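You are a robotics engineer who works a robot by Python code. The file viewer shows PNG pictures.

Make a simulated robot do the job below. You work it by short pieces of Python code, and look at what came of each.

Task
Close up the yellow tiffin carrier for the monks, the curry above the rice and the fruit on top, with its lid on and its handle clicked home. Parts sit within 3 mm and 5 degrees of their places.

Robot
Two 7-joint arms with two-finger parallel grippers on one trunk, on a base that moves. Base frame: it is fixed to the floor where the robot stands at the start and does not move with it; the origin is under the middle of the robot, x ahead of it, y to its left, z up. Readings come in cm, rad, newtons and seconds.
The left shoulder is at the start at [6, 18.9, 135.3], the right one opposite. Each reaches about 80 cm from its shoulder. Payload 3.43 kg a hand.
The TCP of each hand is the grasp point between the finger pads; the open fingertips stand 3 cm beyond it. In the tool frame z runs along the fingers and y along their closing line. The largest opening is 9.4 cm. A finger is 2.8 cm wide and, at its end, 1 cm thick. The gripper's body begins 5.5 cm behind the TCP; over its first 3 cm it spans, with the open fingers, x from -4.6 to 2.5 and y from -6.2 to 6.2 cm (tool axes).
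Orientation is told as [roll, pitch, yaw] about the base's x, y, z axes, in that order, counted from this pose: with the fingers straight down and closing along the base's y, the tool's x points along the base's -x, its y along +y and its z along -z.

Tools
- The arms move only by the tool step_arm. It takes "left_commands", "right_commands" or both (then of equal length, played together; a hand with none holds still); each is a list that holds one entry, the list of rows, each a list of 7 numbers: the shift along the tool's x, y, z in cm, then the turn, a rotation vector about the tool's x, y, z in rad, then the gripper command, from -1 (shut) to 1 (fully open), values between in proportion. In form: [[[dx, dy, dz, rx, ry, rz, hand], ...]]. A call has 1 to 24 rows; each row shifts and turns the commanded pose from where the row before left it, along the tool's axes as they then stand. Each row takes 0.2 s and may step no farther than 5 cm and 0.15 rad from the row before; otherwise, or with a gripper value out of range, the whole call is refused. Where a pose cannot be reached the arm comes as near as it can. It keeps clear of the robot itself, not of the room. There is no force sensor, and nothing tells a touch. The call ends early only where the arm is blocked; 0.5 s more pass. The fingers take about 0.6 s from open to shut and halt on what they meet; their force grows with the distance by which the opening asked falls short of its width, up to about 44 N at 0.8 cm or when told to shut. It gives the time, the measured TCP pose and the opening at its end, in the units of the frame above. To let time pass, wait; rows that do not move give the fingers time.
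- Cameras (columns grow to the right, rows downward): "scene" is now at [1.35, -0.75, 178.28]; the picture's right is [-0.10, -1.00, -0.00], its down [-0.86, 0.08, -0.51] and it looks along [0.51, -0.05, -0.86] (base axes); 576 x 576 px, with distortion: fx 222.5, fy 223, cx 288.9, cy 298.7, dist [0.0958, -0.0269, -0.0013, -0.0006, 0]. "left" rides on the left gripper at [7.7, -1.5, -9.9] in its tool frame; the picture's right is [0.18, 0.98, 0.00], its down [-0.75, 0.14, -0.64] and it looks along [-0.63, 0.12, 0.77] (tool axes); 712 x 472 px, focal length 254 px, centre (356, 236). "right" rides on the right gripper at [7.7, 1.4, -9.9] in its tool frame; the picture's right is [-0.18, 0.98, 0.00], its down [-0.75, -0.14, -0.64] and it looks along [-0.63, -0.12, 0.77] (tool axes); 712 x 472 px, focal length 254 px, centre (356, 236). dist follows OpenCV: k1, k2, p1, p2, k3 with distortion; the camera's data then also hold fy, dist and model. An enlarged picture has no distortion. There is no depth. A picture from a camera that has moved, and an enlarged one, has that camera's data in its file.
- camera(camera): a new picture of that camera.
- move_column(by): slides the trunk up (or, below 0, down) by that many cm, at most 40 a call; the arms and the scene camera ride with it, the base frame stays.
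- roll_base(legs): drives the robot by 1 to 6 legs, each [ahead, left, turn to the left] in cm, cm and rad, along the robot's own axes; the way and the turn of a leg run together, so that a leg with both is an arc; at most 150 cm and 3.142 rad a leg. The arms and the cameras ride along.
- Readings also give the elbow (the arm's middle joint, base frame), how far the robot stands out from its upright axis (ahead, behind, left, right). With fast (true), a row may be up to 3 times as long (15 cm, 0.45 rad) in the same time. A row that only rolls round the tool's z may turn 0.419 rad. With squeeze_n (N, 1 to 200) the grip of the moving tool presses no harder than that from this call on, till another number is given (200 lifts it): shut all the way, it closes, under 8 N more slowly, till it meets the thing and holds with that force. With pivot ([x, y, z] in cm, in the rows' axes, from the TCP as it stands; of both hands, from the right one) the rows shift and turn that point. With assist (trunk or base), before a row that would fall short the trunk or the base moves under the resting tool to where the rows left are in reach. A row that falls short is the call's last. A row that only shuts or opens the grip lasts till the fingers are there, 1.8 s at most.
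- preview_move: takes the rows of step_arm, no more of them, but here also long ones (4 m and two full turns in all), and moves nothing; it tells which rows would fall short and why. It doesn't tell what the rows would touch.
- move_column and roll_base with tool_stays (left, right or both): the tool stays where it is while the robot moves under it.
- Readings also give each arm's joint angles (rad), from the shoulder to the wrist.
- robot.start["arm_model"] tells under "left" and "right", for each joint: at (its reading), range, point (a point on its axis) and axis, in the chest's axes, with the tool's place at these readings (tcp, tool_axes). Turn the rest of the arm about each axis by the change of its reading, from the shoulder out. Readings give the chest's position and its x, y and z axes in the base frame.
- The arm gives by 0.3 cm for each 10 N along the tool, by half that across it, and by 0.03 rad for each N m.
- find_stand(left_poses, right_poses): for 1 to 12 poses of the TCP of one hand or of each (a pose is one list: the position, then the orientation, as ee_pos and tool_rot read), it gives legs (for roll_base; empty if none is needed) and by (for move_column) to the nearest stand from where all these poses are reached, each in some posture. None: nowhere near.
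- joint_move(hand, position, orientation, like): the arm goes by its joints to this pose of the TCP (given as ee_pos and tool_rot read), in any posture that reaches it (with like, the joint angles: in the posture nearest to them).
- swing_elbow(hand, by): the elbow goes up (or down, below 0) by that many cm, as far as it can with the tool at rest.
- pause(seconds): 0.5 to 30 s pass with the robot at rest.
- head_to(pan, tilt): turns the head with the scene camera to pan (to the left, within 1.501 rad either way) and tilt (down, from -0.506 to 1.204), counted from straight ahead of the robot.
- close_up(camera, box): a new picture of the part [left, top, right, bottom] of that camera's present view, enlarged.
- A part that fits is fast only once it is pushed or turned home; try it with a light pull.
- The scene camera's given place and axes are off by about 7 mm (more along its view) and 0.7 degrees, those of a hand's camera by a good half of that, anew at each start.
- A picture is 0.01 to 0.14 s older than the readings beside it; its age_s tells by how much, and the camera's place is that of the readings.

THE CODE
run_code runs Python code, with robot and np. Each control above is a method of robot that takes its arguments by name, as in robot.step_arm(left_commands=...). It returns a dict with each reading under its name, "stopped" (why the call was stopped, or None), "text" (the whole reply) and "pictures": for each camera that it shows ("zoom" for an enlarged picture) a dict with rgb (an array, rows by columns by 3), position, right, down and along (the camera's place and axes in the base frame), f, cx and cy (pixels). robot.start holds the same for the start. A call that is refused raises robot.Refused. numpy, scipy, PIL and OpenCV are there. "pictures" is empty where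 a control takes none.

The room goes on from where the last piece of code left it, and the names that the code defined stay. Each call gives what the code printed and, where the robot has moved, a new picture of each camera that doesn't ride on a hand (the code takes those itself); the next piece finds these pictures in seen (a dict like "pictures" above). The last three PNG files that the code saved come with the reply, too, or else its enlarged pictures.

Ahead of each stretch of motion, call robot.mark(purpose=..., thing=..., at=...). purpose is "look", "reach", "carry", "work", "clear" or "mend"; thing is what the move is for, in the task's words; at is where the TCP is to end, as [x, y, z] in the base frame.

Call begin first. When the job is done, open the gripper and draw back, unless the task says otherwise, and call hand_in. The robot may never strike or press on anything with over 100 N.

Request:
begin()

```text
The code runs in /workdir/runs/start0.
time_s: 0.0
left_ee_pos: [33.05, 11.75, 113.98]
left_tool_rot: [-0.002, 0.001, 0.0]
left_grip_width: 9.4
left_joint angles: [-0.257, 0.262, 0.492, 2.129, 0.003, 0.257, 0.253]
left_elbow: [22.87, 14.1, 159.77]
right_ee_pos: [35.63, -21.06, 117.23]
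right_tool_rot: [0.001, 0.001, -0.002]
right_grip_width: 9.4
right_joint angles: [0.073, 0.178, 0.496, 2.049, 0.002, 0.417, -0.075]
right_elbow: [21.59, -20.03, 161.2]
trunk travel left (down, up): [-92.5, 6.5]
robot x, y, heading: [-0.12, -0.48, -0.002]
stands out: [40.3, 23.0, 26.8, 27.3]
chest position: [0.18, 0.04, 135.26]
chest axes: [[1.0, 0.0, -0.0012], [0.0, 1.0, 0.0003], [0.0012, -0.0003, 1.0]]
head pan, tilt: [-0.098, 1.035]
at 0 s; pictures: scene
```

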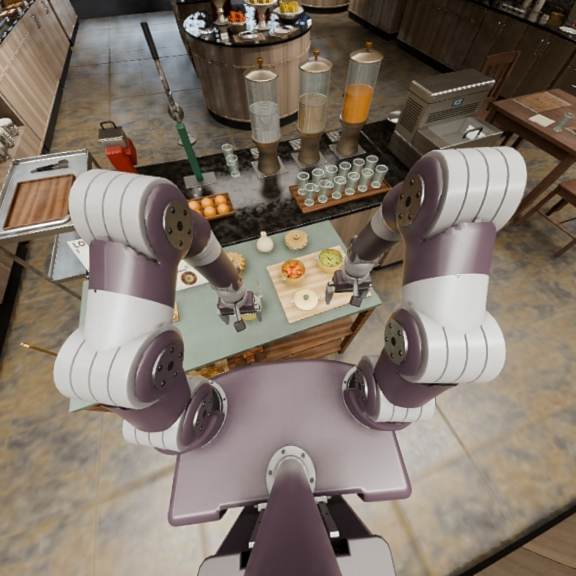

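```python
print(robot.start.keys())
print(robot.start['arm_model'])
r=robot.close_up(camera='scene',box=[160,210,380,370])
z=r['pictures']['zoom']
print({k:v for k,v in z.items() if k!='rgb'}, z['rgb'].shape)
from PIL import Image
Image.fromarray(z['rgb']).save('z.png')
for c in ['left','right']:
    r=robot.camera(camera=c)
    p=r['pictures'][c]
    print({k:v for k,v in p.items() if k!='rgb'})
    Image.fromarray(p['rgb']).save(c+'.png')
```

```text
dict_keys(['stopped', 'text', 'time_s', 'left_ee_pos', 'left_tool_rot', 'left_grip_width', 'left_joint angles', 'left_elbow', 'right_ee_pos', 'right_tool_rot', 'right_grip_width', 'right_joint angles', 'right_elbow', 'trunk travel left (down, up)', 'robot x, y, heading', 'stands out', 'chest position', 'chest axes', 'head pan, tilt', 'pictures', 'arm_model'])
{'left': {'at': [-0.25656, 0.26145, 0.49288, 2.1286, 0.00297, 0.25691, 0.25342], 'range': [[-2.25147, 2.25147], [-0.31416, 2.70526], [-0.45379, 1.65806], [0.03491, 2.56563], [-2.86234, 2.86234], [-2.00713, 0.95993], [-3.00197, 3.00197]], 'point': [[5.85, 18.92, -9.96], [5.83, 18.92, 0.04], [9.79, 17.88, 15.38], [22.73, 14.49, 24.59], [28.13, 13.07, 17.12], [32.7, 11.87, -0.65], [32.72, 11.86, -7.65]], 'axis': [[-0.0012, 0.0003, 1.0], [0.2537, 0.9673, 0.0], [0.2537, 0.9673, 0.0], [0.2537, 0.9673, 0.0], [-0.2485, 0.0652, 0.9664], [0.2509, 0.968, -0.0007], [-0.0026, 0.0014, 1.0]], 'slides': [False, False, False, False, False, False, False], 'tcp': [32.75, 11.84, -21.15], 'tool_axes': [[-1.0, 0.0002, -0.0026], [0.0003, 1.0, -0.0014], [0.0026, -0.0014, -1.0]]}, 'right': {'at': [0.07313, 0.17785, 0.49637, 2.04954, 0.00192, 0.41766, -0.0754], 'range': [[-2.25147, 2.25147], [-0.31416, 2.70526], [-0.45379, 1.65806], [0.03491, 2.56563], [-2.86234, 2.86234], [-2.00713, 0.95993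], [-3.00197, 3.00197]], 'point': [[5.85, -18.85, -9.95], [5.83, -18.84, 0.05], [8.61, -19.05, 15.68], [21.19, -19.96, 25.94], [27.86, -20.45, 19.44], [35.32, -21.0, 2.64], [35.33, -21.0, -4.36]], 'axis': [[0.0012, -0.0003, -1.0], [0.073, 0.9973, -0.0002], [0.073, 0.9973, -0.0002], [0.073, 0.9973, -0.0002], [0.4058, -0.0299, -0.9135], [0.0747, 0.9972, 0.0006], [0.0014, 0.0005, -1.0]], 'slides': [False, False, False, False, False, False, False], 'tcp': [35.35, -20.99, -17.86], 'tool_axes': [[-1.0, -0.0006, -0.0014], [-0.0006, 1.0, 0.0005], [0.0014, 0.0005, -1.0]]}}
{'position': array([  1.35,  -0.75, 178.28]), 'right': array([-9.750e-02, -9.952e-01, -2.000e-04]), 'down': array([-0.8562,  0.0839, -0.5098]), 'along': array([ 0.5074, -0.0496, -0.8603]), 'f': 595.9, 'cx': 335.3, 'cy': 310.0, 'age_s': 0.042} (576, 576, 3)
{'position': array([ 25.3 ,  10.36, 123.95]), 'right': array([-0.183 ,  0.9832, -0.0017]), 'down': array([0.7545, 0.1415, 0.6408]), 'along': array([ 0.6302,  0.116 , -0.7677]), 'f': 254.2, 'cx': 356.0, 'cy': 236.0, 'age_s': 0.038}
{'position': array([ 28.  , -19.61, 127.28]), 'right': array([0.1844, 0.9828, 0.001 ]), 'down': array([ 0.7543, -0.1421,  0.6409]), 'along': array([ 0.6301, -0.1174, -0.7676]), 'f': 254.2, 'cx': 356.0, 'cy': 236.0, 'age_s': 0.023}
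at 0 s; pictures: z.png, left.png, right.png
```

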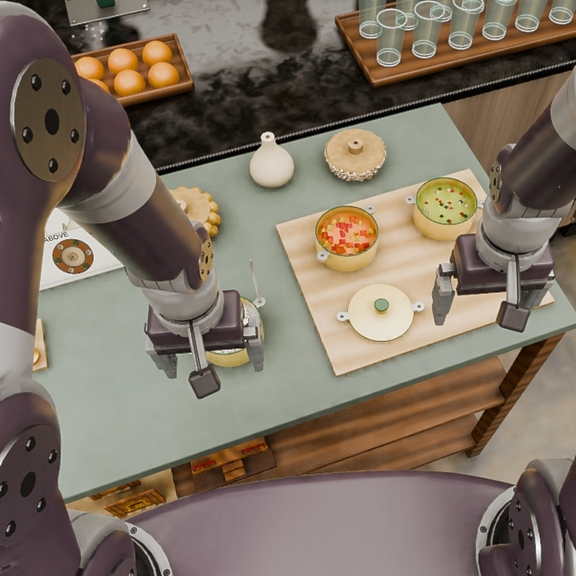

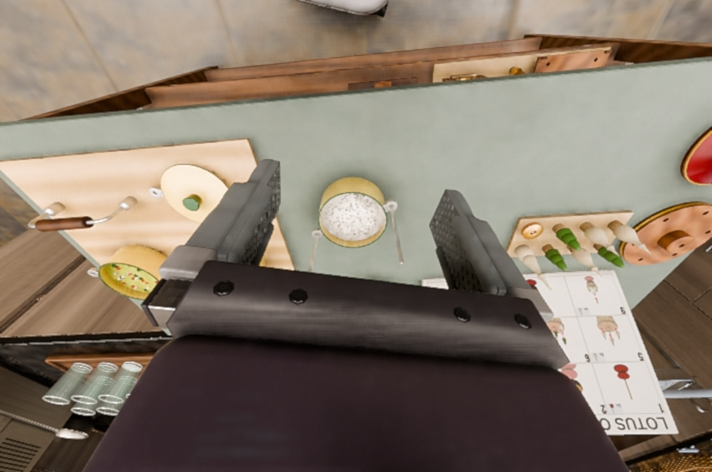

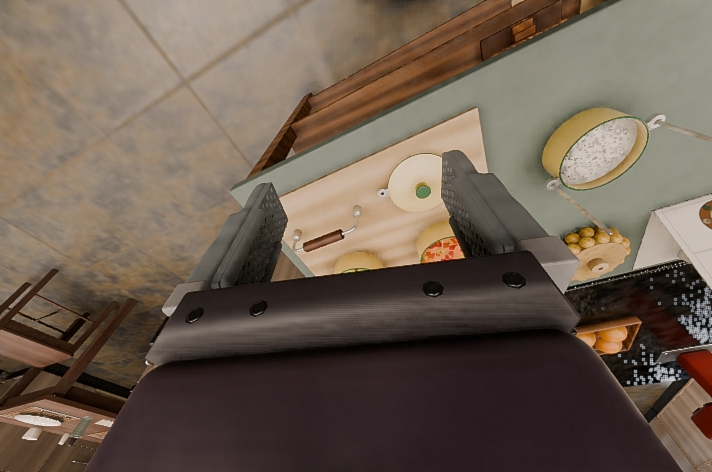

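```python
def zoom(cam,box,name):
    r=robot.close_up(camera=cam,box=box)
    z=r['pictures']['zoom']
    Image.fromarray(z['rgb']).save(name+'.png')
    return z
S1=zoom('scene',[260,235,356,331],'s1')
L1=zoom('left',[290,160,430,300],'l1')
R1=zoom('right',[270,130,490,290],'r1')
for z in (S1,L1,R1): print({k:v for k,v in z.items() if k!='rgb'}, z['rgb'].shape)
```

```text
{'position': array([  1.35,  -0.75, 178.28]), 'right': array([-9.750e-02, -9.952e-01, -2.000e-04]), 'down': array([-0.8562,  0.0839, -0.5098]), 'along': array([ 0.5074, -0.0496, -0.8603]), 'f': 1344.6, 'cx': 174.0, 'cy': 380.8, 'age_s': 0.042} (576, 576, 3)
{'position': array([ 25.3 ,  10.36, 123.95]), 'right': array([-0.183 ,  0.9832, -0.0017]), 'down': array([0.7545, 0.1415, 0.6408]), 'along': array([ 0.6302,  0.116 , -0.7677]), 'f': 857.2, 'cx': 342.5, 'cy': 256.2, 'age_s': 0.038} (472, 712, 3)
{'position': array([ 28.  , -19.61, 127.28]), 'right': array([0.1844, 0.9828, 0.001 ]), 'down': array([ 0.7543, -0.1421,  0.6409]), 'along': array([ 0.6301, -0.1174, -0.7676]), 'f': 750.0, 'cx': 285.2, 'cy': 312.7, 'age_s': 0.023} (472, 712, 3)
at 0 s; pictures: s1.png, l1.png, r1.png
```

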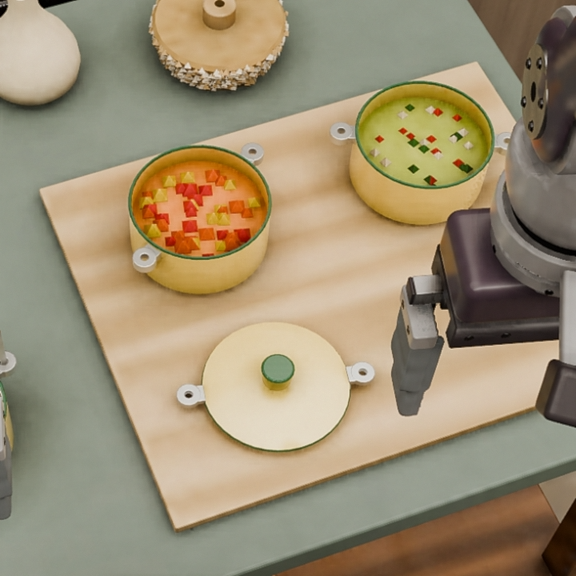

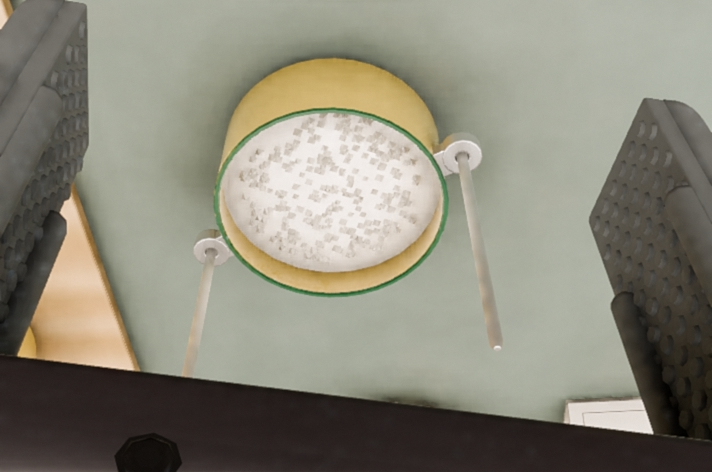

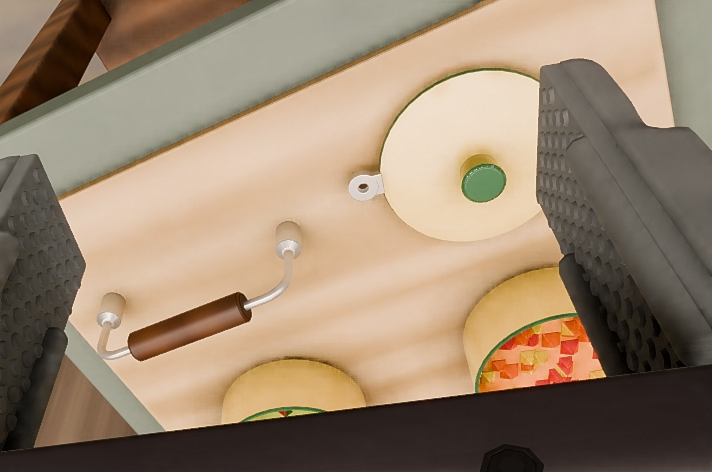

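```python
import cv2
def zoom(cam,box,name,scale=1):
    r=robot.close_up(camera=cam,box=box)
    z=r['pictures']['zoom']
    im=Image.fromarray(z['rgb'])
    if scale!=1: im=im.resize((int(im.width*scale),int(im.height*scale)),Image.BICUBIC)
    im.save(name+'.png')
    return z
def ray(z,u,v):
    d=np.array(z['along'])+np.array(z['right'])*(u-z['cx'])/z['f']+np.array(z['down'])*(v-z['cy'])/z.get('fy',z['f'])
    return np.array(z['position'],float),d/np.linalg.norm(d)
def proj(z,P):
    P=np.asarray(P,float)-np.array(z['position'])
    d=P@np.array(z['along'])
    return np.stack([z['cx']+z['f']*(P@np.array(z['right']))/d, z['cy']+z['f']*(P@np.array(z['down']))/d],-1)
def tri(*obs):
    A=np.zeros((3,3));b=np.zeros(3)
    rs=[ray(*o) for o in obs]
    for o,d in rs:
        M=np.eye(3)-np.outer(d,d);A+=M;b+=M@o
    P=np.linalg.solve(A,b)
    return P,[float(np.linalg.norm(np.cross(P-o,d))) for o,d in rs]
def onz(z,u,v,h):
    o,d=ray(z,u,v);return o+d*(h-o[2])/d[2]
R2=zoom('right',[530,90,712,250],'r2')
L2=zoom('left',[10,140,260,310],'l2')
S2=zoom('scene',[215,260,290,335],'s2')
for z in (R2,L2,S2): print({k:v for k,v in z.items() if k!='rgb'}, z['rgb'].shape)
```

```text
{'position': array([ 28.  , -19.61, 127.28]), 'right': array([0.1844, 0.9828, 0.001 ]), 'down': array([ 0.7543, -0.1421,  0.6409]), 'along': array([ 0.6301, -0.1174, -0.7676]), 'f': 750.0, 'cx': -338.2, 'cy': 430.7, 'age_s': 0.023} (472, 712, 3)
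{'position': array([ 25.3 ,  10.36, 123.95]), 'right': array([-0.183 ,  0.9832, -0.0017]), 'down': array([0.7545, 0.1415, 0.6408]), 'along': array([ 0.6302,  0.116 , -0.7677]), 'f': 705.9, 'cx': 969.6, 'cy': 266.5, 'age_s': 0.038} (472, 712, 3)
{'position': array([  1.35,  -0.75, 178.28]), 'right': array([-9.750e-02, -9.952e-01, -2.000e-04]), 'down': array([-0.8562,  0.0839, -0.5098]), 'along': array([ 0.5074, -0.0496, -0.8603]), 'f': 1716.1, 'cx': 565.6, 'cy': 296.9, 'age_s': 0.042} (576, 576, 3)
at 0 s; pictures: r2.png, l2.png, s2.png
```

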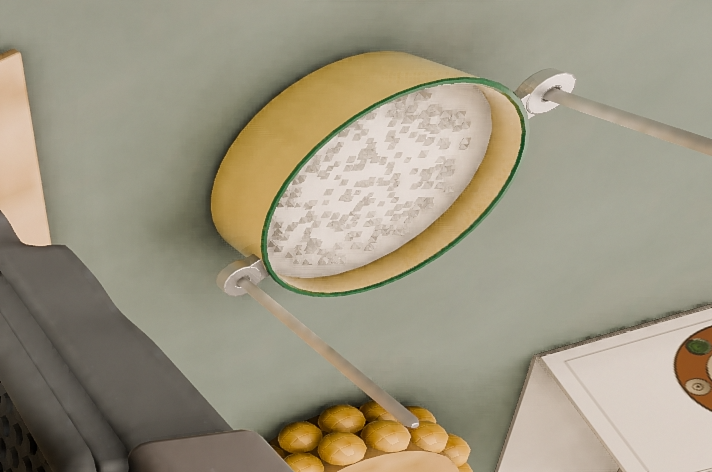

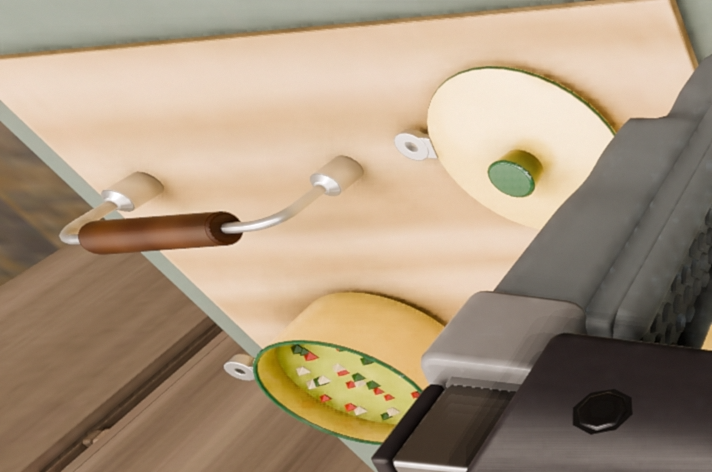

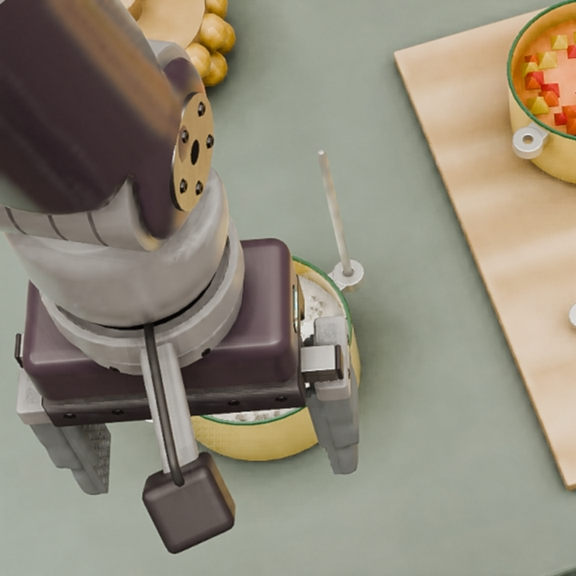

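```python
np.set_printoptions(precision=2,suppress=True)
print('rodA base (right side)',tri((L1,209,252),(R2,243,283),(S2,347,272)))
print('rodA tip',tri((R2,414,423),(S2,322,153)))
print('rodB base',tri((L1,462,156),(R2,552,95)))
print('lid knob',tri((S1,278,369),(R1,484,183),(L2,511,179)))
print('lid lug right',tri((S1,362,373),(R1,363,187),(L2,411,146)))
print('curry lug right',tri((S1,507,142),(L2,239,369)))
print('handle socket top left',tri((R1,289,247),(L2,326,184)))
print('handle socket top right',tri((R1,109,319),(L2,117,200)))
print('handle wood end left',tri((R1,246,306),(L2,228,228)))
print('board corner near-left',tri((S1,175,528),(L2,669,-2),(R2,18,51)))
```

```text
rodA base (right side) (array([54.73,  8.04, 90.27]), [0.887887897232317, 0.8198486625568865, 1.6555614337008595])
rodA tip (array([ 54.01,   7.17, 103.84]), [1.1196096264668995, 1.1196096264668876])
rodB base (array([46.17, 19.92, 89.87]), [0.01013339817411959, 0.010133398174133786])
lid knob (array([ 53.18, -12.87,  88.56]), [1.6247610126595677, 1.1147728394654244, 0.5660811045148966])
lid lug right (array([ 53.77, -19.97,  85.86]), [1.5478598000114623, 1.1626896420326738, 0.41825800970135973])
curry lug right (array([ 76.1 , -37.53,  87.39]), [0.23095734530768536, 0.23095734530770548])
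handle socket top left (array([ 55.96, -24.46,  87.08]), [0.32430819359451357, 0.3243081935944848])
handle socket top right (array([ 59.89, -38.18,  86.84]), [0.3439321644225511, 0.3439321644225495])
handle wood end left (array([ 57.02, -27.44,  91.1 ]), [0.24215769793913125, 0.24215769793912503])
board corner near-left (array([41.56, -3.88, 86.1 ]), [1.6188291831278319, 0.9078898507089435, 0.8839521889052031])
at 0 s; pictures: none, as the robot has not moved
```

```python
S0=zoom('scene',[60,190,400,430],'s0')
print({k:v for k,v in S0.items() if k!='rgb'})
Lf=robot.camera(camera='left')['pictures']['left']
Rf=robot.camera(camera='right')['pictures']['right']
for h in (83,84,85):
    print(h,'edge L',onz(Lf,0,124,h),onz(Lf,356,91,h),onz(Lf,711,57,h))
    print(h,'edge R',onz(Rf,231,189,h),onz(Rf,620,0,h))
for nm,a,b,h in [('curry',(342,131),(507,142),91),('fruit',(146,258),(252,153),91),('lid',(189,395),(362,373),86)]:
    A=onz(S1,*a,h);B=onz(S1,*b,h);d=B-A
    print(nm,A,B,(A+B)/2,np.linalg.norm(d),np.degrees(np.arctan2(d[1],d[0])))
print('base seen',onz(Lf,345,14,30),onz(Lf,345,14,20),onz(Lf,345,14,10))
```

```text
{'position': array([  1.35,  -0.75, 178.28]), 'right': array([-0.1, -1. , -0. ]), 'down': array([-0.86,  0.08, -0.51]), 'along': array([ 0.51, -0.05, -0.86]), 'f': 396.5, 'cx': 382.0, 'cy': 268.7, 'age_s': 0.042}
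83 edge L [ 46.96 -41.36  83.  ] [32.52 11.64 83.  ] [20.05 56.95 83.  ]
83 edge R [ 47.98 -48.3   83.  ] [31.95 14.06 83.  ]
84 edge L [ 46.43 -40.1   84.  ] [32.34 11.6  84.  ] [20.18 55.81 84.  ]
84 edge R [ 47.52 -47.65  84.  ] [31.86 13.3  84.  ]
85 edge L [ 45.9  -38.84  85.  ] [32.17 11.57 85.  ] [20.3  54.67 85.  ]
85 edge R [ 47.07 -47.    85.  ] [31.77 12.54 85.  ]
curry [ 75.94 -22.36  91.  ] [ 73.38 -36.01  91.  ] [ 74.66 -29.18  91.  ] 13.88814814106384 -100.61012153799793
fruit [64.38 -4.67 91.  ] [ 74.29 -14.46  91.  ] [69.33 -9.56 91.  ] 13.931784227114901 -44.63355752432336
lid [54.36 -7.13 86.  ] [ 55.03 -21.12  86.  ] [ 54.69 -14.12  86.  ] 14.00739437403263 -87.25135476629472
base seen [23.83  6.81 30.  ] [23.67  6.43 20.  ] [23.51  6.06 10.  ]
at 0 s; pictures: s0.png
```

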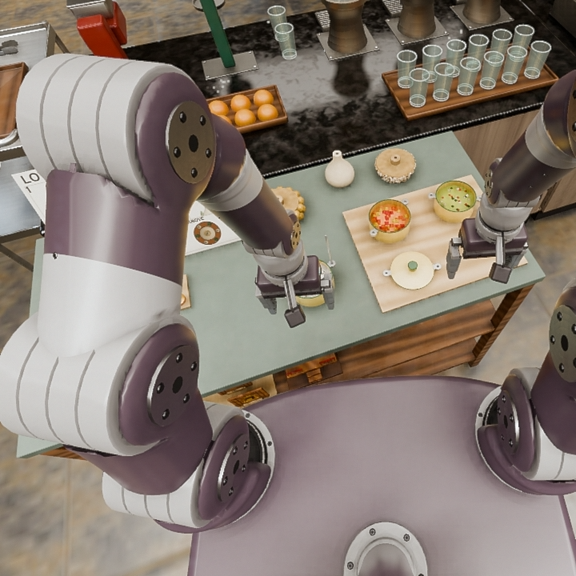

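```python
from scipy.spatial.transform import Rotation as Rot
from scipy.optimize import least_squares
np.set_printoptions(precision=3,suppress=True)
R0=np.diag([-1.,1,-1])
def rpy2R(r): return Rot.from_euler('xyz',r).as_matrix()@R0
def R2rpy(R): return Rot.from_matrix(R@R0.T).as_euler('xyz')
def yawR(y): return rpy2R([0,0,y])
AM=robot.start['arm_model']
def fk(side,q,pts=False):
    m=AM[side];R=np.eye(3);t=np.zeros(3);P=[]
    for i in range(7):
        a=np.array(m['axis'][i]);p=np.array(m['point'][i])
        P.append(R@p+t)
        Ri=Rot.from_rotvec(a/np.linalg.norm(a)*(q[i]-m['at'][i])).as_matrix()
        t=R@(p-Ri@p)+t;R=R@Ri
    T=R@np.array(m['tcp'])+t;RR=R@np.array(m['tool_axes']).T
    return (T,RR,np.array(P)) if pts else (T,RR)
def ik(side,p,R,chest,head,q0):
    C=Rot.from_euler('z',head).as_matrix()
    pc=C.T@(np.array(p)-chest);Rc=C.T@R
    rg=np.array(AM[side]['range'])
    def f(q):
        T,RR=fk(side,q)
        return np.r_[T-pc,30*Rot.from_matrix(RR@Rc.T).as_rotvec(),0.02*(q-q0)]
    s=least_squares(f,np.clip(q0,rg[:,0]+.031,rg[:,1]-.031),bounds=(rg[:,0]+.03,rg[:,1]-.03))
    return s.x,np.linalg.norm(s.fun[:6])
th=np.radians(15.3);nn=np.array([np.cos(th),np.sin(th),0]);tt=np.array([-np.sin(th),np.cos(th),0])
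def TB(n,t,z): return nn*n+tt*t+np.array([0,0,z])
chest=TB(6,-10,135.26);print(chest)
poses=[([69,-28.2,93],-100.6),([69,-28.2,108],-100.6),([65.3,-13.6,93],-45),([45.8,10.7,114],-54.4),([45.8,10.7,97],-54.4),([54.7,-14.1,89],3),([50.4,14,110],35.6),([58,-31.3,92],-74),([50.4,14,114],-54.4)]
for p,y in poses:
    print(p,y,ik('right',p,yawR(np.radians(y)),chest,th,np.array(AM['right']['at'])))
print(robot.find_stand(right_poses=[list(map(float,p))+[0,0,float(np.radians(y))] for p,y in poses])['text'])
```

```text
[  8.426  -8.062 135.26 ]
[69, -28.2, 93] -100.6 (array([ 0.337,  1.445,  0.15 ,  0.927, -0.   ,  0.621,  1.686]), np.float64(9.289034401749983e-05))
[69, -28.2, 108] -100.6 (array([ 0.337,  0.996,  0.218,  1.195, -0.   ,  0.734,  1.686]), np.float64(6.458436668972256e-05))
[65.3, -13.6, 93] -45 (array([0.032, 1.342, 0.234, 1.055, 0.   , 0.512, 1.021]), np.float64(6.765549111620477e-05))
[45.8, 10.7, 114] -54.4 (array([-0.656,  0.668,  0.319,  1.491,  0.002,  0.664,  1.872]), np.float64(6.61679290245271e-05))
[45.8, 10.7, 97] -54.4 (array([-0.657,  1.103,  0.352,  1.274,  0.002,  0.414,  1.871]), np.float64(9.028922419092569e-05))
[54.7, -14.1, 89] 3 (array([-0.022,  1.2  ,  0.485,  1.324,  0.002,  0.134,  0.235]), np.float64(4.345547777620536e-05))
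[50.4, 14, 110] 35.6 (array([-0.623,  0.941,  0.221,  1.226,  0.001,  0.755,  0.267]), np.float64(4.781934972858692e-05))
[58, -31.3, 92] -74 (array([ 0.435,  1.142,  0.451,  1.33 , -0.001,  0.22 ,  1.125]), np.float64(8.39873127210412e-05))
[50.4, 14, 114] -54.4 (array([-0.623,  0.861,  0.206,  1.251,  0.001,  0.825,  1.838]), np.float64(6.751458616500005e-05))
legs: [[7.5, -7.5, 0.0], [0.0, 0.0, 0.524]]
by: -10.0
at 0 s; pictures: scene
```

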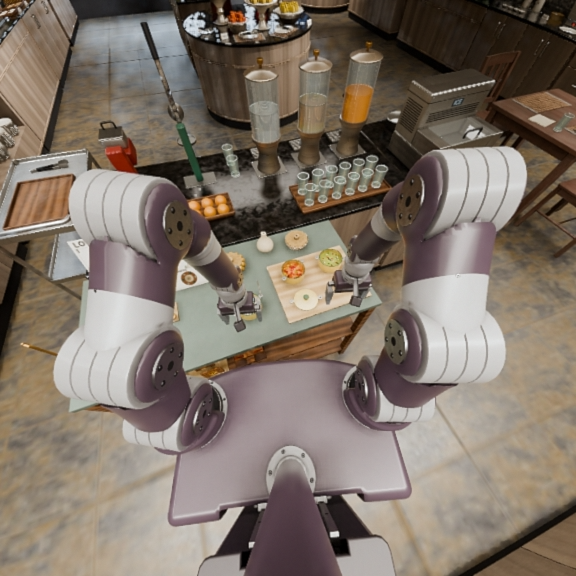

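```python
import time
from PIL import ImageDraw
LM={'Abase':[54.7,8.3,89.9],'Bbase':[46.17,19.92,89.87],'Atip':[54.5,8.0,103.8],'Btip':[46.2,19.9,103.8],
 'knob':[53.4,-12.8,88.3],'lidR':[53.9,-19.9,85.7],'lidL':[53.2,-5.6,85.7],'curR':[73.5,-35.5,90.5],'curL':[76,-21.3,90.5],
 'frN':[63.7,-3.5,90.5],'frF':[73.8,-13.5,90.5],'sockL':[55.96,-24.46,87.08],'sockR':[59.89,-38.18,86.84]}
VIEWS={}
def scene_px(p,P):
    P=np.asarray(P,float)-p['position'];x=P@p['right']/(P@p['along']);y=P@p['down']/(P@p['along'])
    r2=x*x+y*y;k1,k2,p1,p2=0.0958,-0.0269,-0.0013,-0.0006
    s=1+k1*r2+k2*r2*r2
    return np.array([288.9+222.5*(x*s+2*p1*x*y+p2*(r2+2*x*x)),298.7+223*(y*s+p1*(r2+2*y*y)+2*p2*x*y)])
def zoom_at(cam,full,P,k=6):
    H,W=full['rgb'].shape[:2]
    if (np.asarray(P)-full['position'])@full['along']<1: return None
    u,v=scene_px(full,P) if cam=='scene' else proj(full,P)
    if not(0<=u<W and 0<=v<H): return None
    w,h=W/k,H/k
    l=np.clip(u-w/2,0,W-w);t=np.clip(v-h/2,0,H-h)
    return robot.close_up(camera=cam,box=[float(l),float(t),float(l+w),float(t+h)])['pictures']['zoom']
def capture(vn,cam,names):
    r=robot.camera(camera=cam);full=r['pictures'][cam]
    V={'cam':cam,'full':full,'z':{},'obs':{},'r':{k:v for k,v in r.items() if k not in('pictures',)}}
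    for n in names:
        z=zoom_at(cam,full,LM[n])
        if z is not None: V['z'][n]=z
    VIEWS[vn]=V;return V
def montage(items,name,half=60,sc=2,cols=4,center=None):
    # items: (view,landmark); crops centred on prediction, axis ticks in zoom px
    tiles=[]
    for vn,n in items:
        V=VIEWS[vn]
        if n not in V['z']: continue
        z=V['z'][n]
        c=center(vn,n) if center else proj(z,LM[n])
        u0,v0=int(round(c[0]))-half,int(round(c[1]))-half
        V.setdefault('crop',{})[n]=(u0,v0,sc)
        im=Image.fromarray(z['rgb']).crop((u0,v0,u0+2*half,v0+2*half)).resize((2*half*sc,2*half*sc),Image.BICUBIC)
        d=ImageDraw.Draw(im);d.rectangle((0,0,90,12),fill=(0,0,0));d.text((2,0),vn+' '+n,fill=(255,255,0))
        tiles.append((vn,n,im))
    S=2*half*sc;rows=(len(tiles)+cols-1)//cols
    M=Image.new('RGB',(S*cols,S*rows))
    global MONT;MONT=globals().get('MONT',{});MONT[name]={}
    for i,(vn,n,im) in enumerate(tiles):
        M.paste(im,((i%cols)*S,(i//cols)*S));MONT[name][(vn,n)]=((i%cols)*S,(i//cols)*S)+VIEWS[vn]['crop'][n]
    M.save(name+'.png')
def pick(name,vn,n,U,Vv,as_=None):
    ox,oy,u0,v0,sc=MONT[name][(vn,n)]
    z=VIEWS[vn]['z'][n];u=u0+(U-ox)/sc;v=v0+(Vv-oy)/sc
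    VIEWS[vn]['obs'][as_ or n]=np.array([(u-z['cx'])/z['f'],(v-z['cy'])/z['f']])
t0=time.time()
capture('L0','left',['Abase','Bbase','Btip','knob','lidR','curR','sockL','sockR'])
capture('R0','right',['Abase','Bbase','Atip','knob','lidR','sockL','sockR'])
capture('S0','scene',['Abase','Atip','knob','lidR','lidL','curR','curL','frN','frF'])
print(time.time()-t0)
montage([(v,n) for v in('L0','R0') for n in VIEWS[v]['z']],'m1',half=60,sc=2)
montage([('S0',n) for n in VIEWS['S0']['z']],'m2',half=60,sc=2)
```

```text
26.960769414901733
at 0 s; pictures: m1.png, m2.png
```

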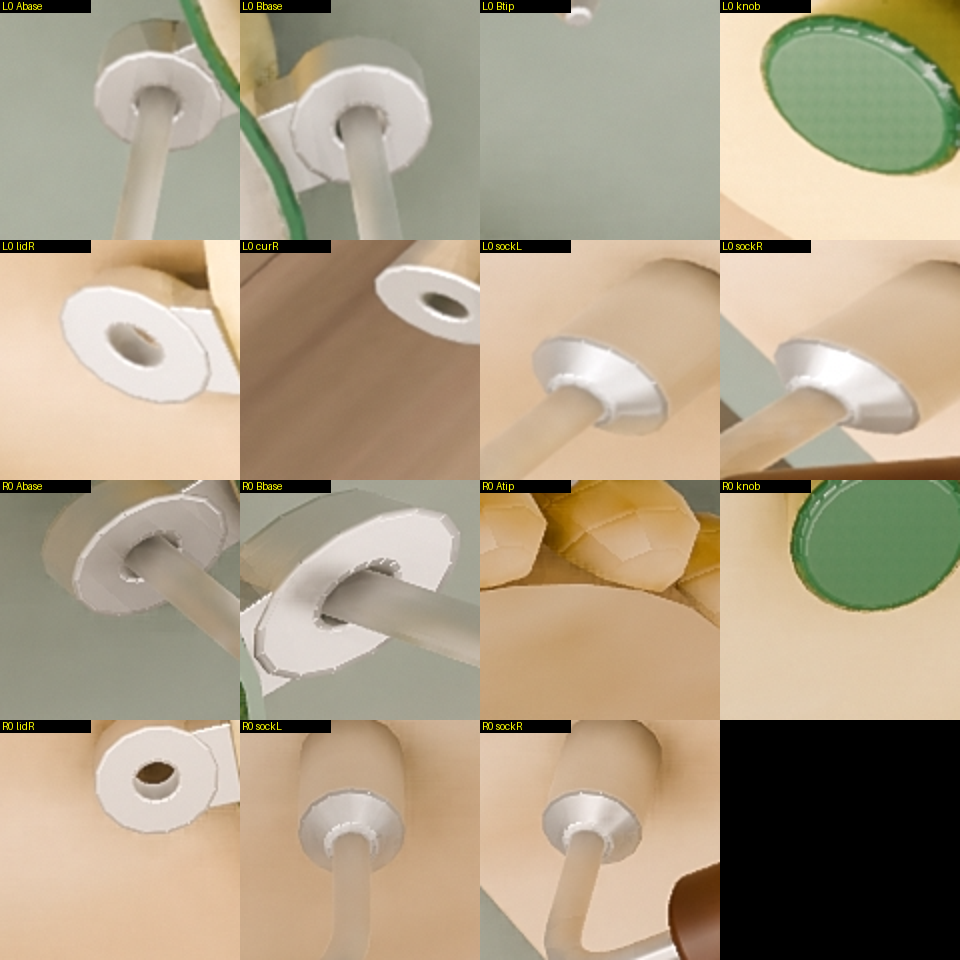

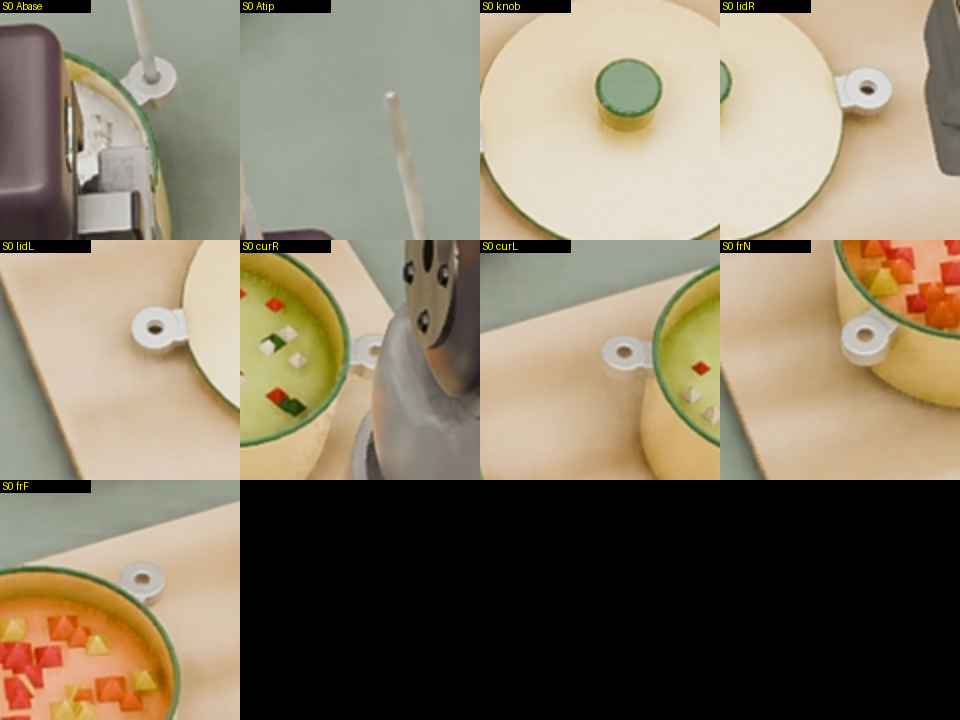

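```python
for vn,n,U,V_ in [('L0','Abase',157,102),('L0','Bbase',362,124),('L0','Btip',577,16),('L0','knob',858,103),('L0','lidR',135,345),('L0','curR',444,305),
 ('L0','sockL',600,385),('L0','sockR',847,386),('R0','Abase',151,557),('R0','Bbase',358,594),('R0','lidR',157,781),('R0','sockL',352,831),('R0','sockR',592,828)]:
    pick('m1',vn,n,U,V_)
for vn,n,U,V_ in [('S0','Abase',152,77),('S0','Atip',390,96),('S0','knob',629,86),('S0','lidR',868,89),('S0','lidL',155,328),('S0','curR',375,351),('S0','curL',624,352),('S0','frN',865,336),('S0','frF',142,579)]:
    pick('m2',vn,n,U,V_)
montage([('R0','Atip'),('R0','knob'),('L0','Btip'),('L0','sockL')],'m1',half=160,sc=1,cols=2)
```

```text
at 0 s; pictures: m1.png
```

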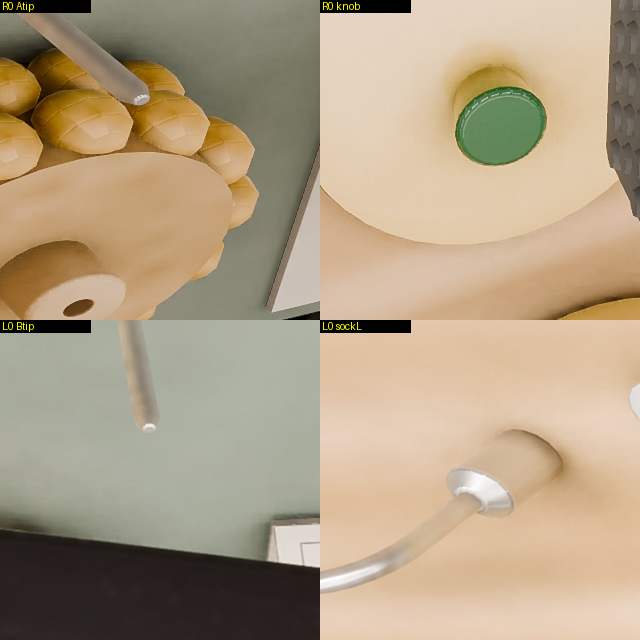

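```python
pick('m1','R0','Atip',142,100);pick('m1','R0','knob',501,129)
def camR(full): 
    M=np.array([full['right'],full['down'],full['along']]).T
    U,_,Vt=np.linalg.svd(M);return U@Vt
CAL={c:np.zeros(6) for c in('left','right','scene')};DV={}
def cam_pose(full,cal,dv=None):
    R=camR(full);p=np.array(full['position'],float)
    p=p+R@cal[:3];R=R@Rot.from_rotvec(cal[3:]).as_matrix()
    if dv is not None:
        p=p+dv[:3];R=Rot.from_rotvec(dv[3:]).as_matrix()@R
    return p,R
def BA(verbose=True,sp=0.06,sr=0.0015):
    vs=[v for v in VIEWS if VIEWS[v]['obs']]
    ns=sorted({n for v in vs for n in VIEWS[v]['obs']})
    cs=['left','right','scene']
    x0=np.r_[np.concatenate([CAL[c] for c in cs]),np.concatenate([DV.get(v,np.zeros(6)) for v in vs]),np.concatenate([LM[n] for n in ns])]
    def un(x):
        return ({c:x[6*i:6*i+6] for i,c in enumerate(cs)},{v:x[18+6*i:24+6*i] for i,v in enumerate(vs)},{n:x[18+6*len(vs)+3*i:21+6*len(vs)+3*i] for i,n in enumerate(ns)})
    def f(x,det=False):
        cal,dv,L=un(x);r=[];D={}
        for v in vs:
            V=VIEWS[v];p,R=cam_pose(V['full'],cal[V['cam']],dv[v])
            for n,o in V['obs'].items():
                q=R.T@(L[n]-p);e=(q[:2]/q[2]-o);D[(v,n)]=e*q[2]
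                s=np.hypot(0.0005,0.012/q[2])*(3 if n.startswith('sock') else 1)
                r+=list(e/s)
            r+=list(dv[v][:3]/sp)+list(dv[v][3:]/sr)
        for c in cs:
            k=1 if c=='scene' else .55
            r+=list(cal[c][:3]/(k*np.array([.5,.5,.9])))+list(cal[c][3:]/(k*0.009))
        for n in ns: r+=list((L[n]-LM[n])/20)
        for a,b in(('Abase','Atip'),('Bbase','Btip')):
            if a in L and b in L: r+=list((L[a]-L[b])[:2]/0.03)
        for a,b in(('Abase','Bbase'),('Atip','Btip'),('lidL','lidR'),('curL','curR'),('frN','frF'),('curL','frN'),('sockL','sockR')):
            if a in L and b in L: r.append((L[a]-L[b])[2]/0.02)
        if 'Abase' in L and 'Bbase' in L:
            d0=np.linalg.norm(L['Abase']-L['Bbase'])
            for a,b in(('lidL','lidR'),('curL','curR'),('frN','frF'),('sockL','sockR')):
                if a in L and b in L: r.append((np.linalg.norm(L[a]-L[b])-d0)/0.02)
        return D if det else np.array(r)
    s=least_squares(f,x0,loss='soft_l1',f_scale=2.5,x_scale='jac')
    cal,dv,L=un(s.x);CAL.update(cal);DV.update(dv)
    for n in L: LM[n]=L[n]
    cov=np.linalg.inv(s.jac.T@s.jac);sc,sdv,sL=un(np.sqrt(np.diag(cov)))
    if verbose:
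        print('cost',2*s.cost,'n',len(s.fun)-len(s.x))
        for c in cs: print(c,cal[c][:3],cal[c][3:]*1000,'sd',sc[c][:3],sc[c][3:]*1000)
        for v in vs: print(v,dv[v][:3],dv[v][3:]*1000)
        for n in ns: print(n,L[n],sL[n])
        print('rod gap',np.linalg.norm(L['Abase']-L['Bbase']))
        print('big residuals (cm):',{k:np.round(e,2) for k,e in f(s.x,True).items() if np.linalg.norm(e)>0.07})
BA()
goal=TB(6,-10,0)[:2];T=th+0.002
d=goal-np.array([-0.0,-0.2])
M=np.array([[np.sin(T),-(1-np.cos(T))],[1-np.cos(T),np.sin(T)]])/T
leg=np.linalg.solve(M,d);print(leg)
robot.mark(purpose='reach',thing='curry tier',at=[48.3,-19.0,117.2])
r=robot.roll_base(legs=[[float(leg[0]),float(leg[1]),float(T)]])
print(r['text'])
```

```text
cost 13.311680044207538 n 63
left [-0.044 -0.06  -0.169] [-0.631 -5.855  3.076] sd [0.241 0.216 0.358] [3.7   3.582 3.132]
right [-0.026  0.148  0.195] [-3.292 -0.052 -3.744] sd [0.245 0.22  0.358] [3.238 3.718 3.313]
scene [-0.351  0.319  0.012] [-14.806  -8.886  -5.851] sd [0.396 0.388 0.631] [4.189 4.2   3.84 ]
L0 [-0.003 -0.003  0.   ] [-0.184 -0.094 -0.527]
R0 [ 0.007 -0.003  0.002] [-0.266 -0.248  0.25 ]
S0 [-0.003  0.005 -0.002] [0.151 0.332 0.253]
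Abase [54.371  8.439 89.769] [0.467 0.273 0.598]
Atip [ 54.375   8.438 102.314] [0.465 0.273 0.471]
Bbase [46.312 19.7   89.768] [0.405 0.351 0.599]
Btip [ 46.316  19.682 102.312] [0.406 0.347 0.471]
curL [ 73.72  -20.344  90.727] [0.69  0.338 0.619]
curR [ 71.383 -33.99   90.726] [0.667 0.439 0.618]
frF [ 72.208 -12.715  90.727] [0.667 0.29  0.619]
frN [62.346 -2.992 90.727] [0.572 0.254 0.619]
knob [ 52.316 -12.445  89.081] [0.446 0.247 0.595]
lidL [51.907 -5.512 86.692] [0.457 0.234 0.629]
lidR [ 52.709 -19.338  86.692] [0.457 0.288 0.629]
sockL [ 55.754 -24.612  87.688] [0.51 0.35 0.65]
sockR [ 59.419 -37.967  87.688] [0.551 0.471 0.65 ]
rod gap 13.848329863523292
big residuals (cm): {}
[ 7.318 -8.948]
time_s: 1.8
left_ee_pos: [37.41, 12.33, 113.85]
left_tool_rot: [0.0, 0.004, 0.267]
left_grip_width: 9.4
left_joint angles: [-0.257, 0.264, 0.492, 2.128, 0.003, 0.26, 0.253]
left_elbow: [26.88, 11.95, 159.42]
right_ee_pos: [48.5, -18.81, 117.1]
right_tool_rot: [0.0, 0.002, 0.269]
right_grip_width: 9.4
right_joint angles: [0.073, 0.18, 0.496, 2.047, 0.002, 0.421, -0.077]
right_elbow: [34.52, -21.53, 161.1]
trunk travel left (down, up): [-92.5, 6.5]
robot x, y, heading: [8.64, -7.81, 0.267]
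stands out: [40.5, 24.2, 26.7, 27.4]
chest position: [8.83, -7.83, 135.2]
chest axes: [[0.9645, 0.2641, -0.0027], [-0.2641, 0.9645, 0.0012], [0.0029, -0.0004, 1.0]]
head pan, tilt: [-0.098, 1.035]
at 2 s; pictures: scene
```

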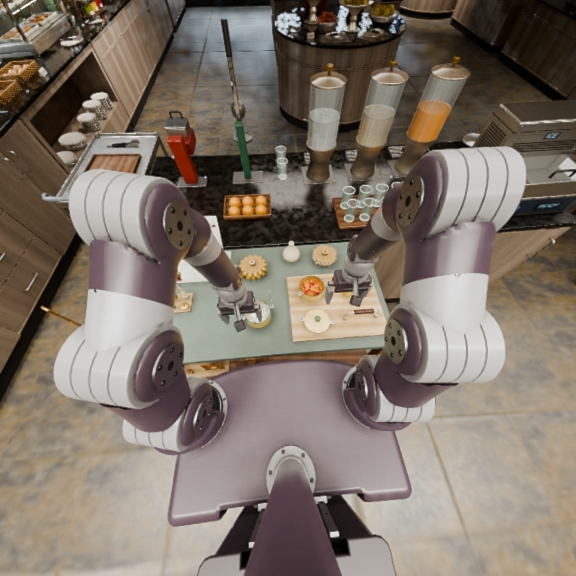

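```python
def cproj(V,z,P,cal=None,dv=None):
    p,R=cam_pose(V['full'],CAL[V['cam']] if cal is None else cal,dv)
    q=(np.asarray(P,float)-p)@R
    return np.stack([z['cx']+z['f']*q[...,0]/q[...,2],z['cy']+z['f']*q[...,1]/q[...,2]],-1)
cen=lambda vn,n: cproj(VIEWS[vn],VIEWS[vn]['z'][n],LM[n],dv=DV.get(vn))
capture('L1','left',['Abase','Bbase','Btip','Atip','knob','lidR','lidL','curR','curL','frN','sockL','sockR'])
capture('R1','right',['Abase','Bbase','Atip','Btip','knob','lidR','lidL','sockL','sockR','curR','curL','frN'])
capture('S1','scene',['Abase','Atip','knob','lidR','lidL','frN','frF','sockL','sockR'])
montage([('L1',n) for n in VIEWS['L1']['z']],'m1',center=cen)
montage([('R1',n) for n in VIEWS['R1']['z']],'m2',center=cen)
montage([('S1',n) for n in VIEWS['S1']['z']],'m3',center=cen)
for vn in VIEWS:
    V=VIEWS[vn]
    if V['cam']=='scene': continue
    rr=V['r']
    print(vn,list(rr.keys())[:5])
```

```text
L0 ['stopped', 'text', 'taken']
R0 ['stopped', 'text', 'taken']
L1 ['stopped', 'text', 'taken']
R1 ['stopped', 'text', 'taken']
at 2 s; pictures: m1.png, m2.png, m3.png
```

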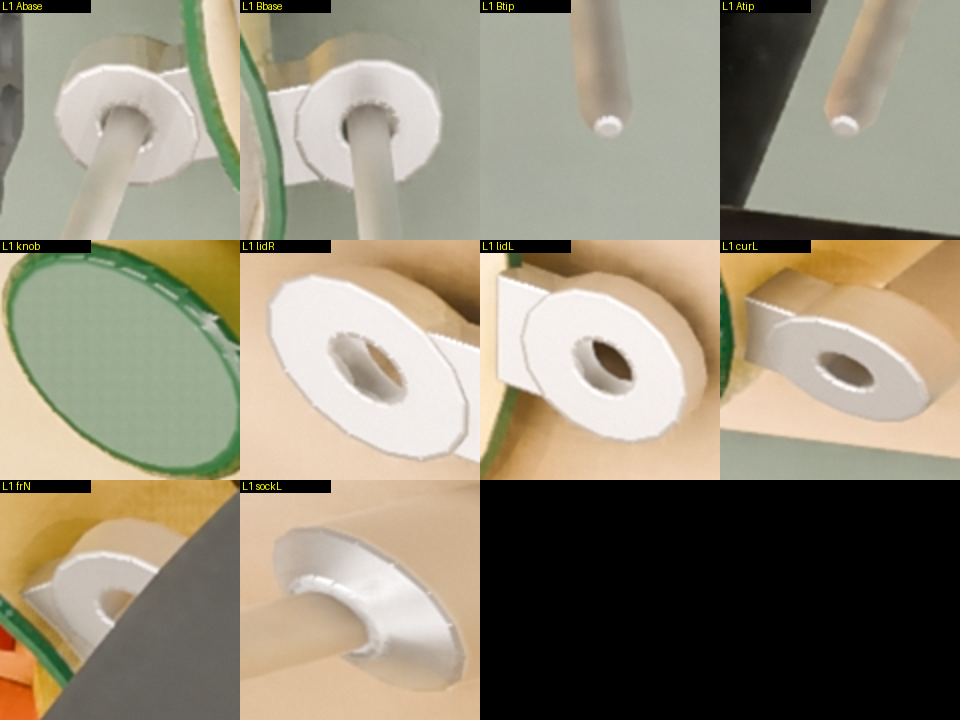

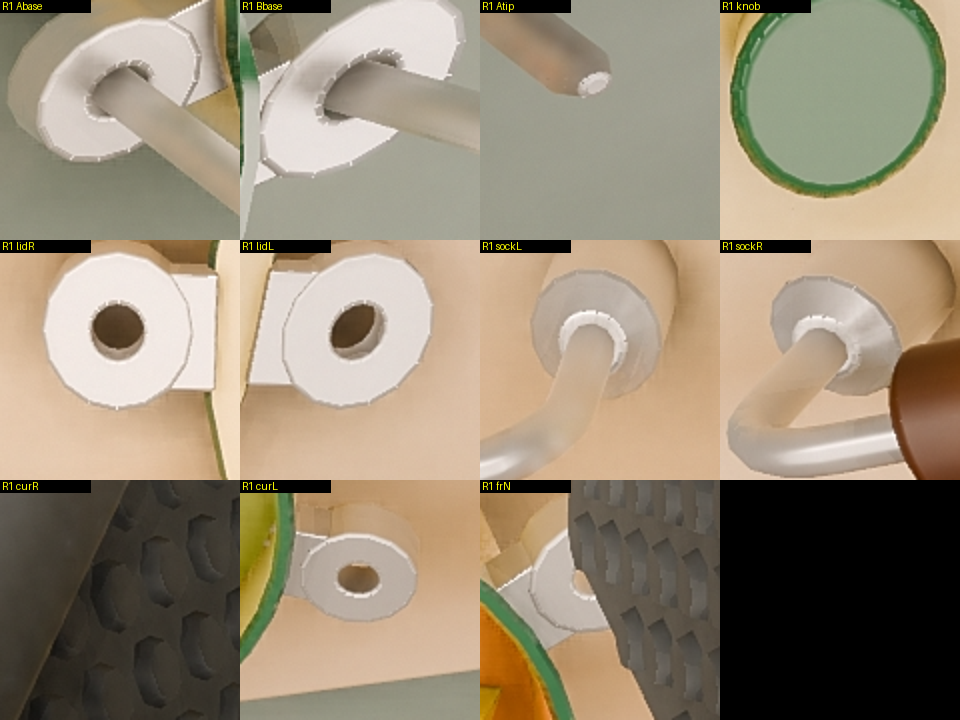

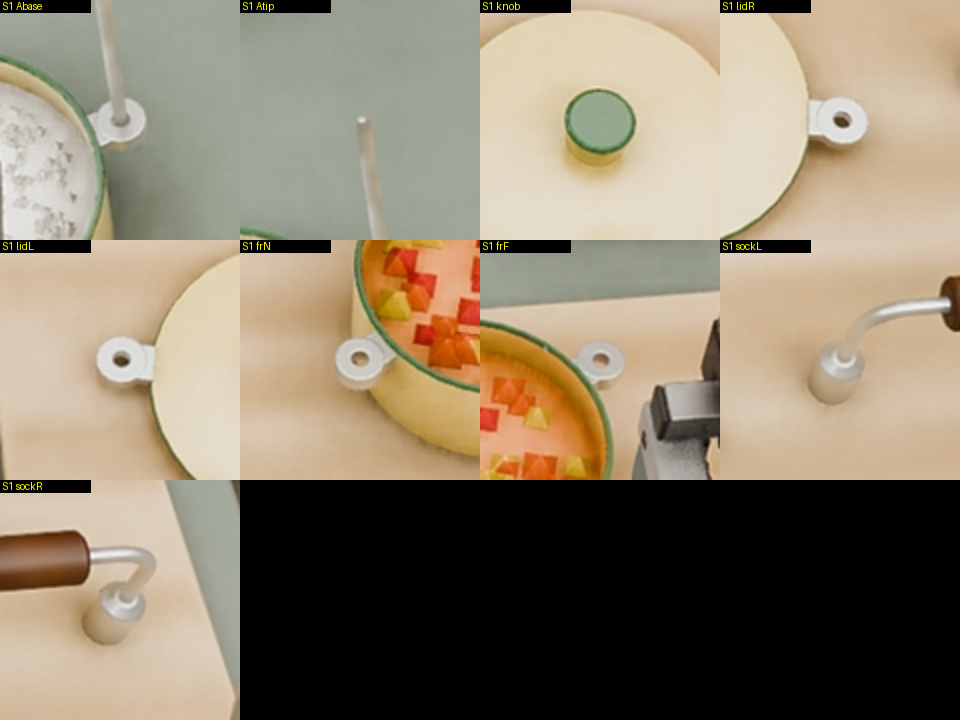

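```python
for n,U,V_ in [('Abase',126,125),('Bbase',369,126),('Btip',608,127),('Atip',845,127),('knob',122,366),('lidR',367,368),('lidL',604,365),('curL',846,369),('sockL',370,608)]: pick('m1','L1',n,U,V_)
for n,U,V_ in [('Abase',119,91),('Bbase',361,86),('Atip',595,84),('knob',839,88),('lidR',118,331),('lidL',358,330),('sockL',596,334),('sockR',836,335),('curL',359,578)]: pick('m2','R1',n,U,V_)
for n,U,V_ in [('Abase',121,119),('Atip',363,120),('knob',601,120),('lidR',842,120),('lidL',121,359),('frN',360,358),('frF',601,358),('sockL',842,360),('sockR',124,599)]: pick('m3','S1',n,U,V_)
BA()
Image.fromarray(VIEWS['L1']['full']['rgb']).save('a.png');Image.fromarray(VIEWS['R1']['full']['rgb']).save('b.png')
cur=(LM['curL']+LM['curR'])/2
zc=zoom_at('right',VIEWS['R1']['full'],cur,k=4);Image.fromarray(zc['rgb']).save('c.png')
```

```text
cost 27.385052168178586 n 117
left [-0.185 -0.144 -0.202] [ 0.731 -7.066  3.174] sd [0.173 0.194 0.272] [2.429 2.721 2.81 ]
right [0.021 0.257 0.13 ] [-2.786 -1.518 -4.052] sd [0.239 0.202 0.287] [2.488 2.995 2.915]
scene [-0.308  0.361  0.297] [-15.548  -8.413  -5.944] sd [0.323 0.293 0.489] [3.009 3.477 3.307]
L0 [ 0.012 -0.004  0.039] [ 0.119 -0.668 -0.006]
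R0 [-0.031 -0.003 -0.051] [-0.65   1.589  0.476]
S0 [-0.003 -0.002  0.003] [-0.153 -0.034  0.126]
L1 [-0.015 -0.01  -0.041] [-0.551  0.559 -0.577]
R1 [0.04  0.013 0.058] [ 0.707 -1.658 -0.295]
S1 [-0.002  0.006 -0.006] [0.184 0.444 0.122]
Abase [54.166  8.257 89.918] [0.248 0.184 0.41 ]
Atip [ 54.177   8.252 102.415] [0.246 0.181 0.343]
Bbase [46.154 19.473 89.916] [0.217 0.198 0.411]
Btip [ 46.159  19.455 102.414] [0.217 0.197 0.343]
curL [ 73.4   -20.378  90.914] [0.38  0.29  0.411]
curR [ 71.069 -33.96   90.914] [0.383 0.36  0.411]
frF [ 71.918 -12.782  90.915] [0.363 0.258 0.412]
frN [62.102 -3.104 90.914] [0.302 0.211 0.411]
knob [ 52.076 -12.518  89.315] [0.252 0.224 0.402]
lidL [51.696 -5.623 86.896] [0.245 0.2   0.417]
lidR [ 52.499 -19.378  86.893] [0.263 0.259 0.416]
sockL [ 55.544 -24.633  87.875] [0.289 0.296 0.422]
sockR [ 59.182 -37.93   87.877] [0.327 0.377 0.422]
rod gap 13.783435417916895
big residuals (cm): {('S1', 'sockR'): array([-0.07,  0.04])}
at 2 s; pictures: a.png, b.png, c.png
```

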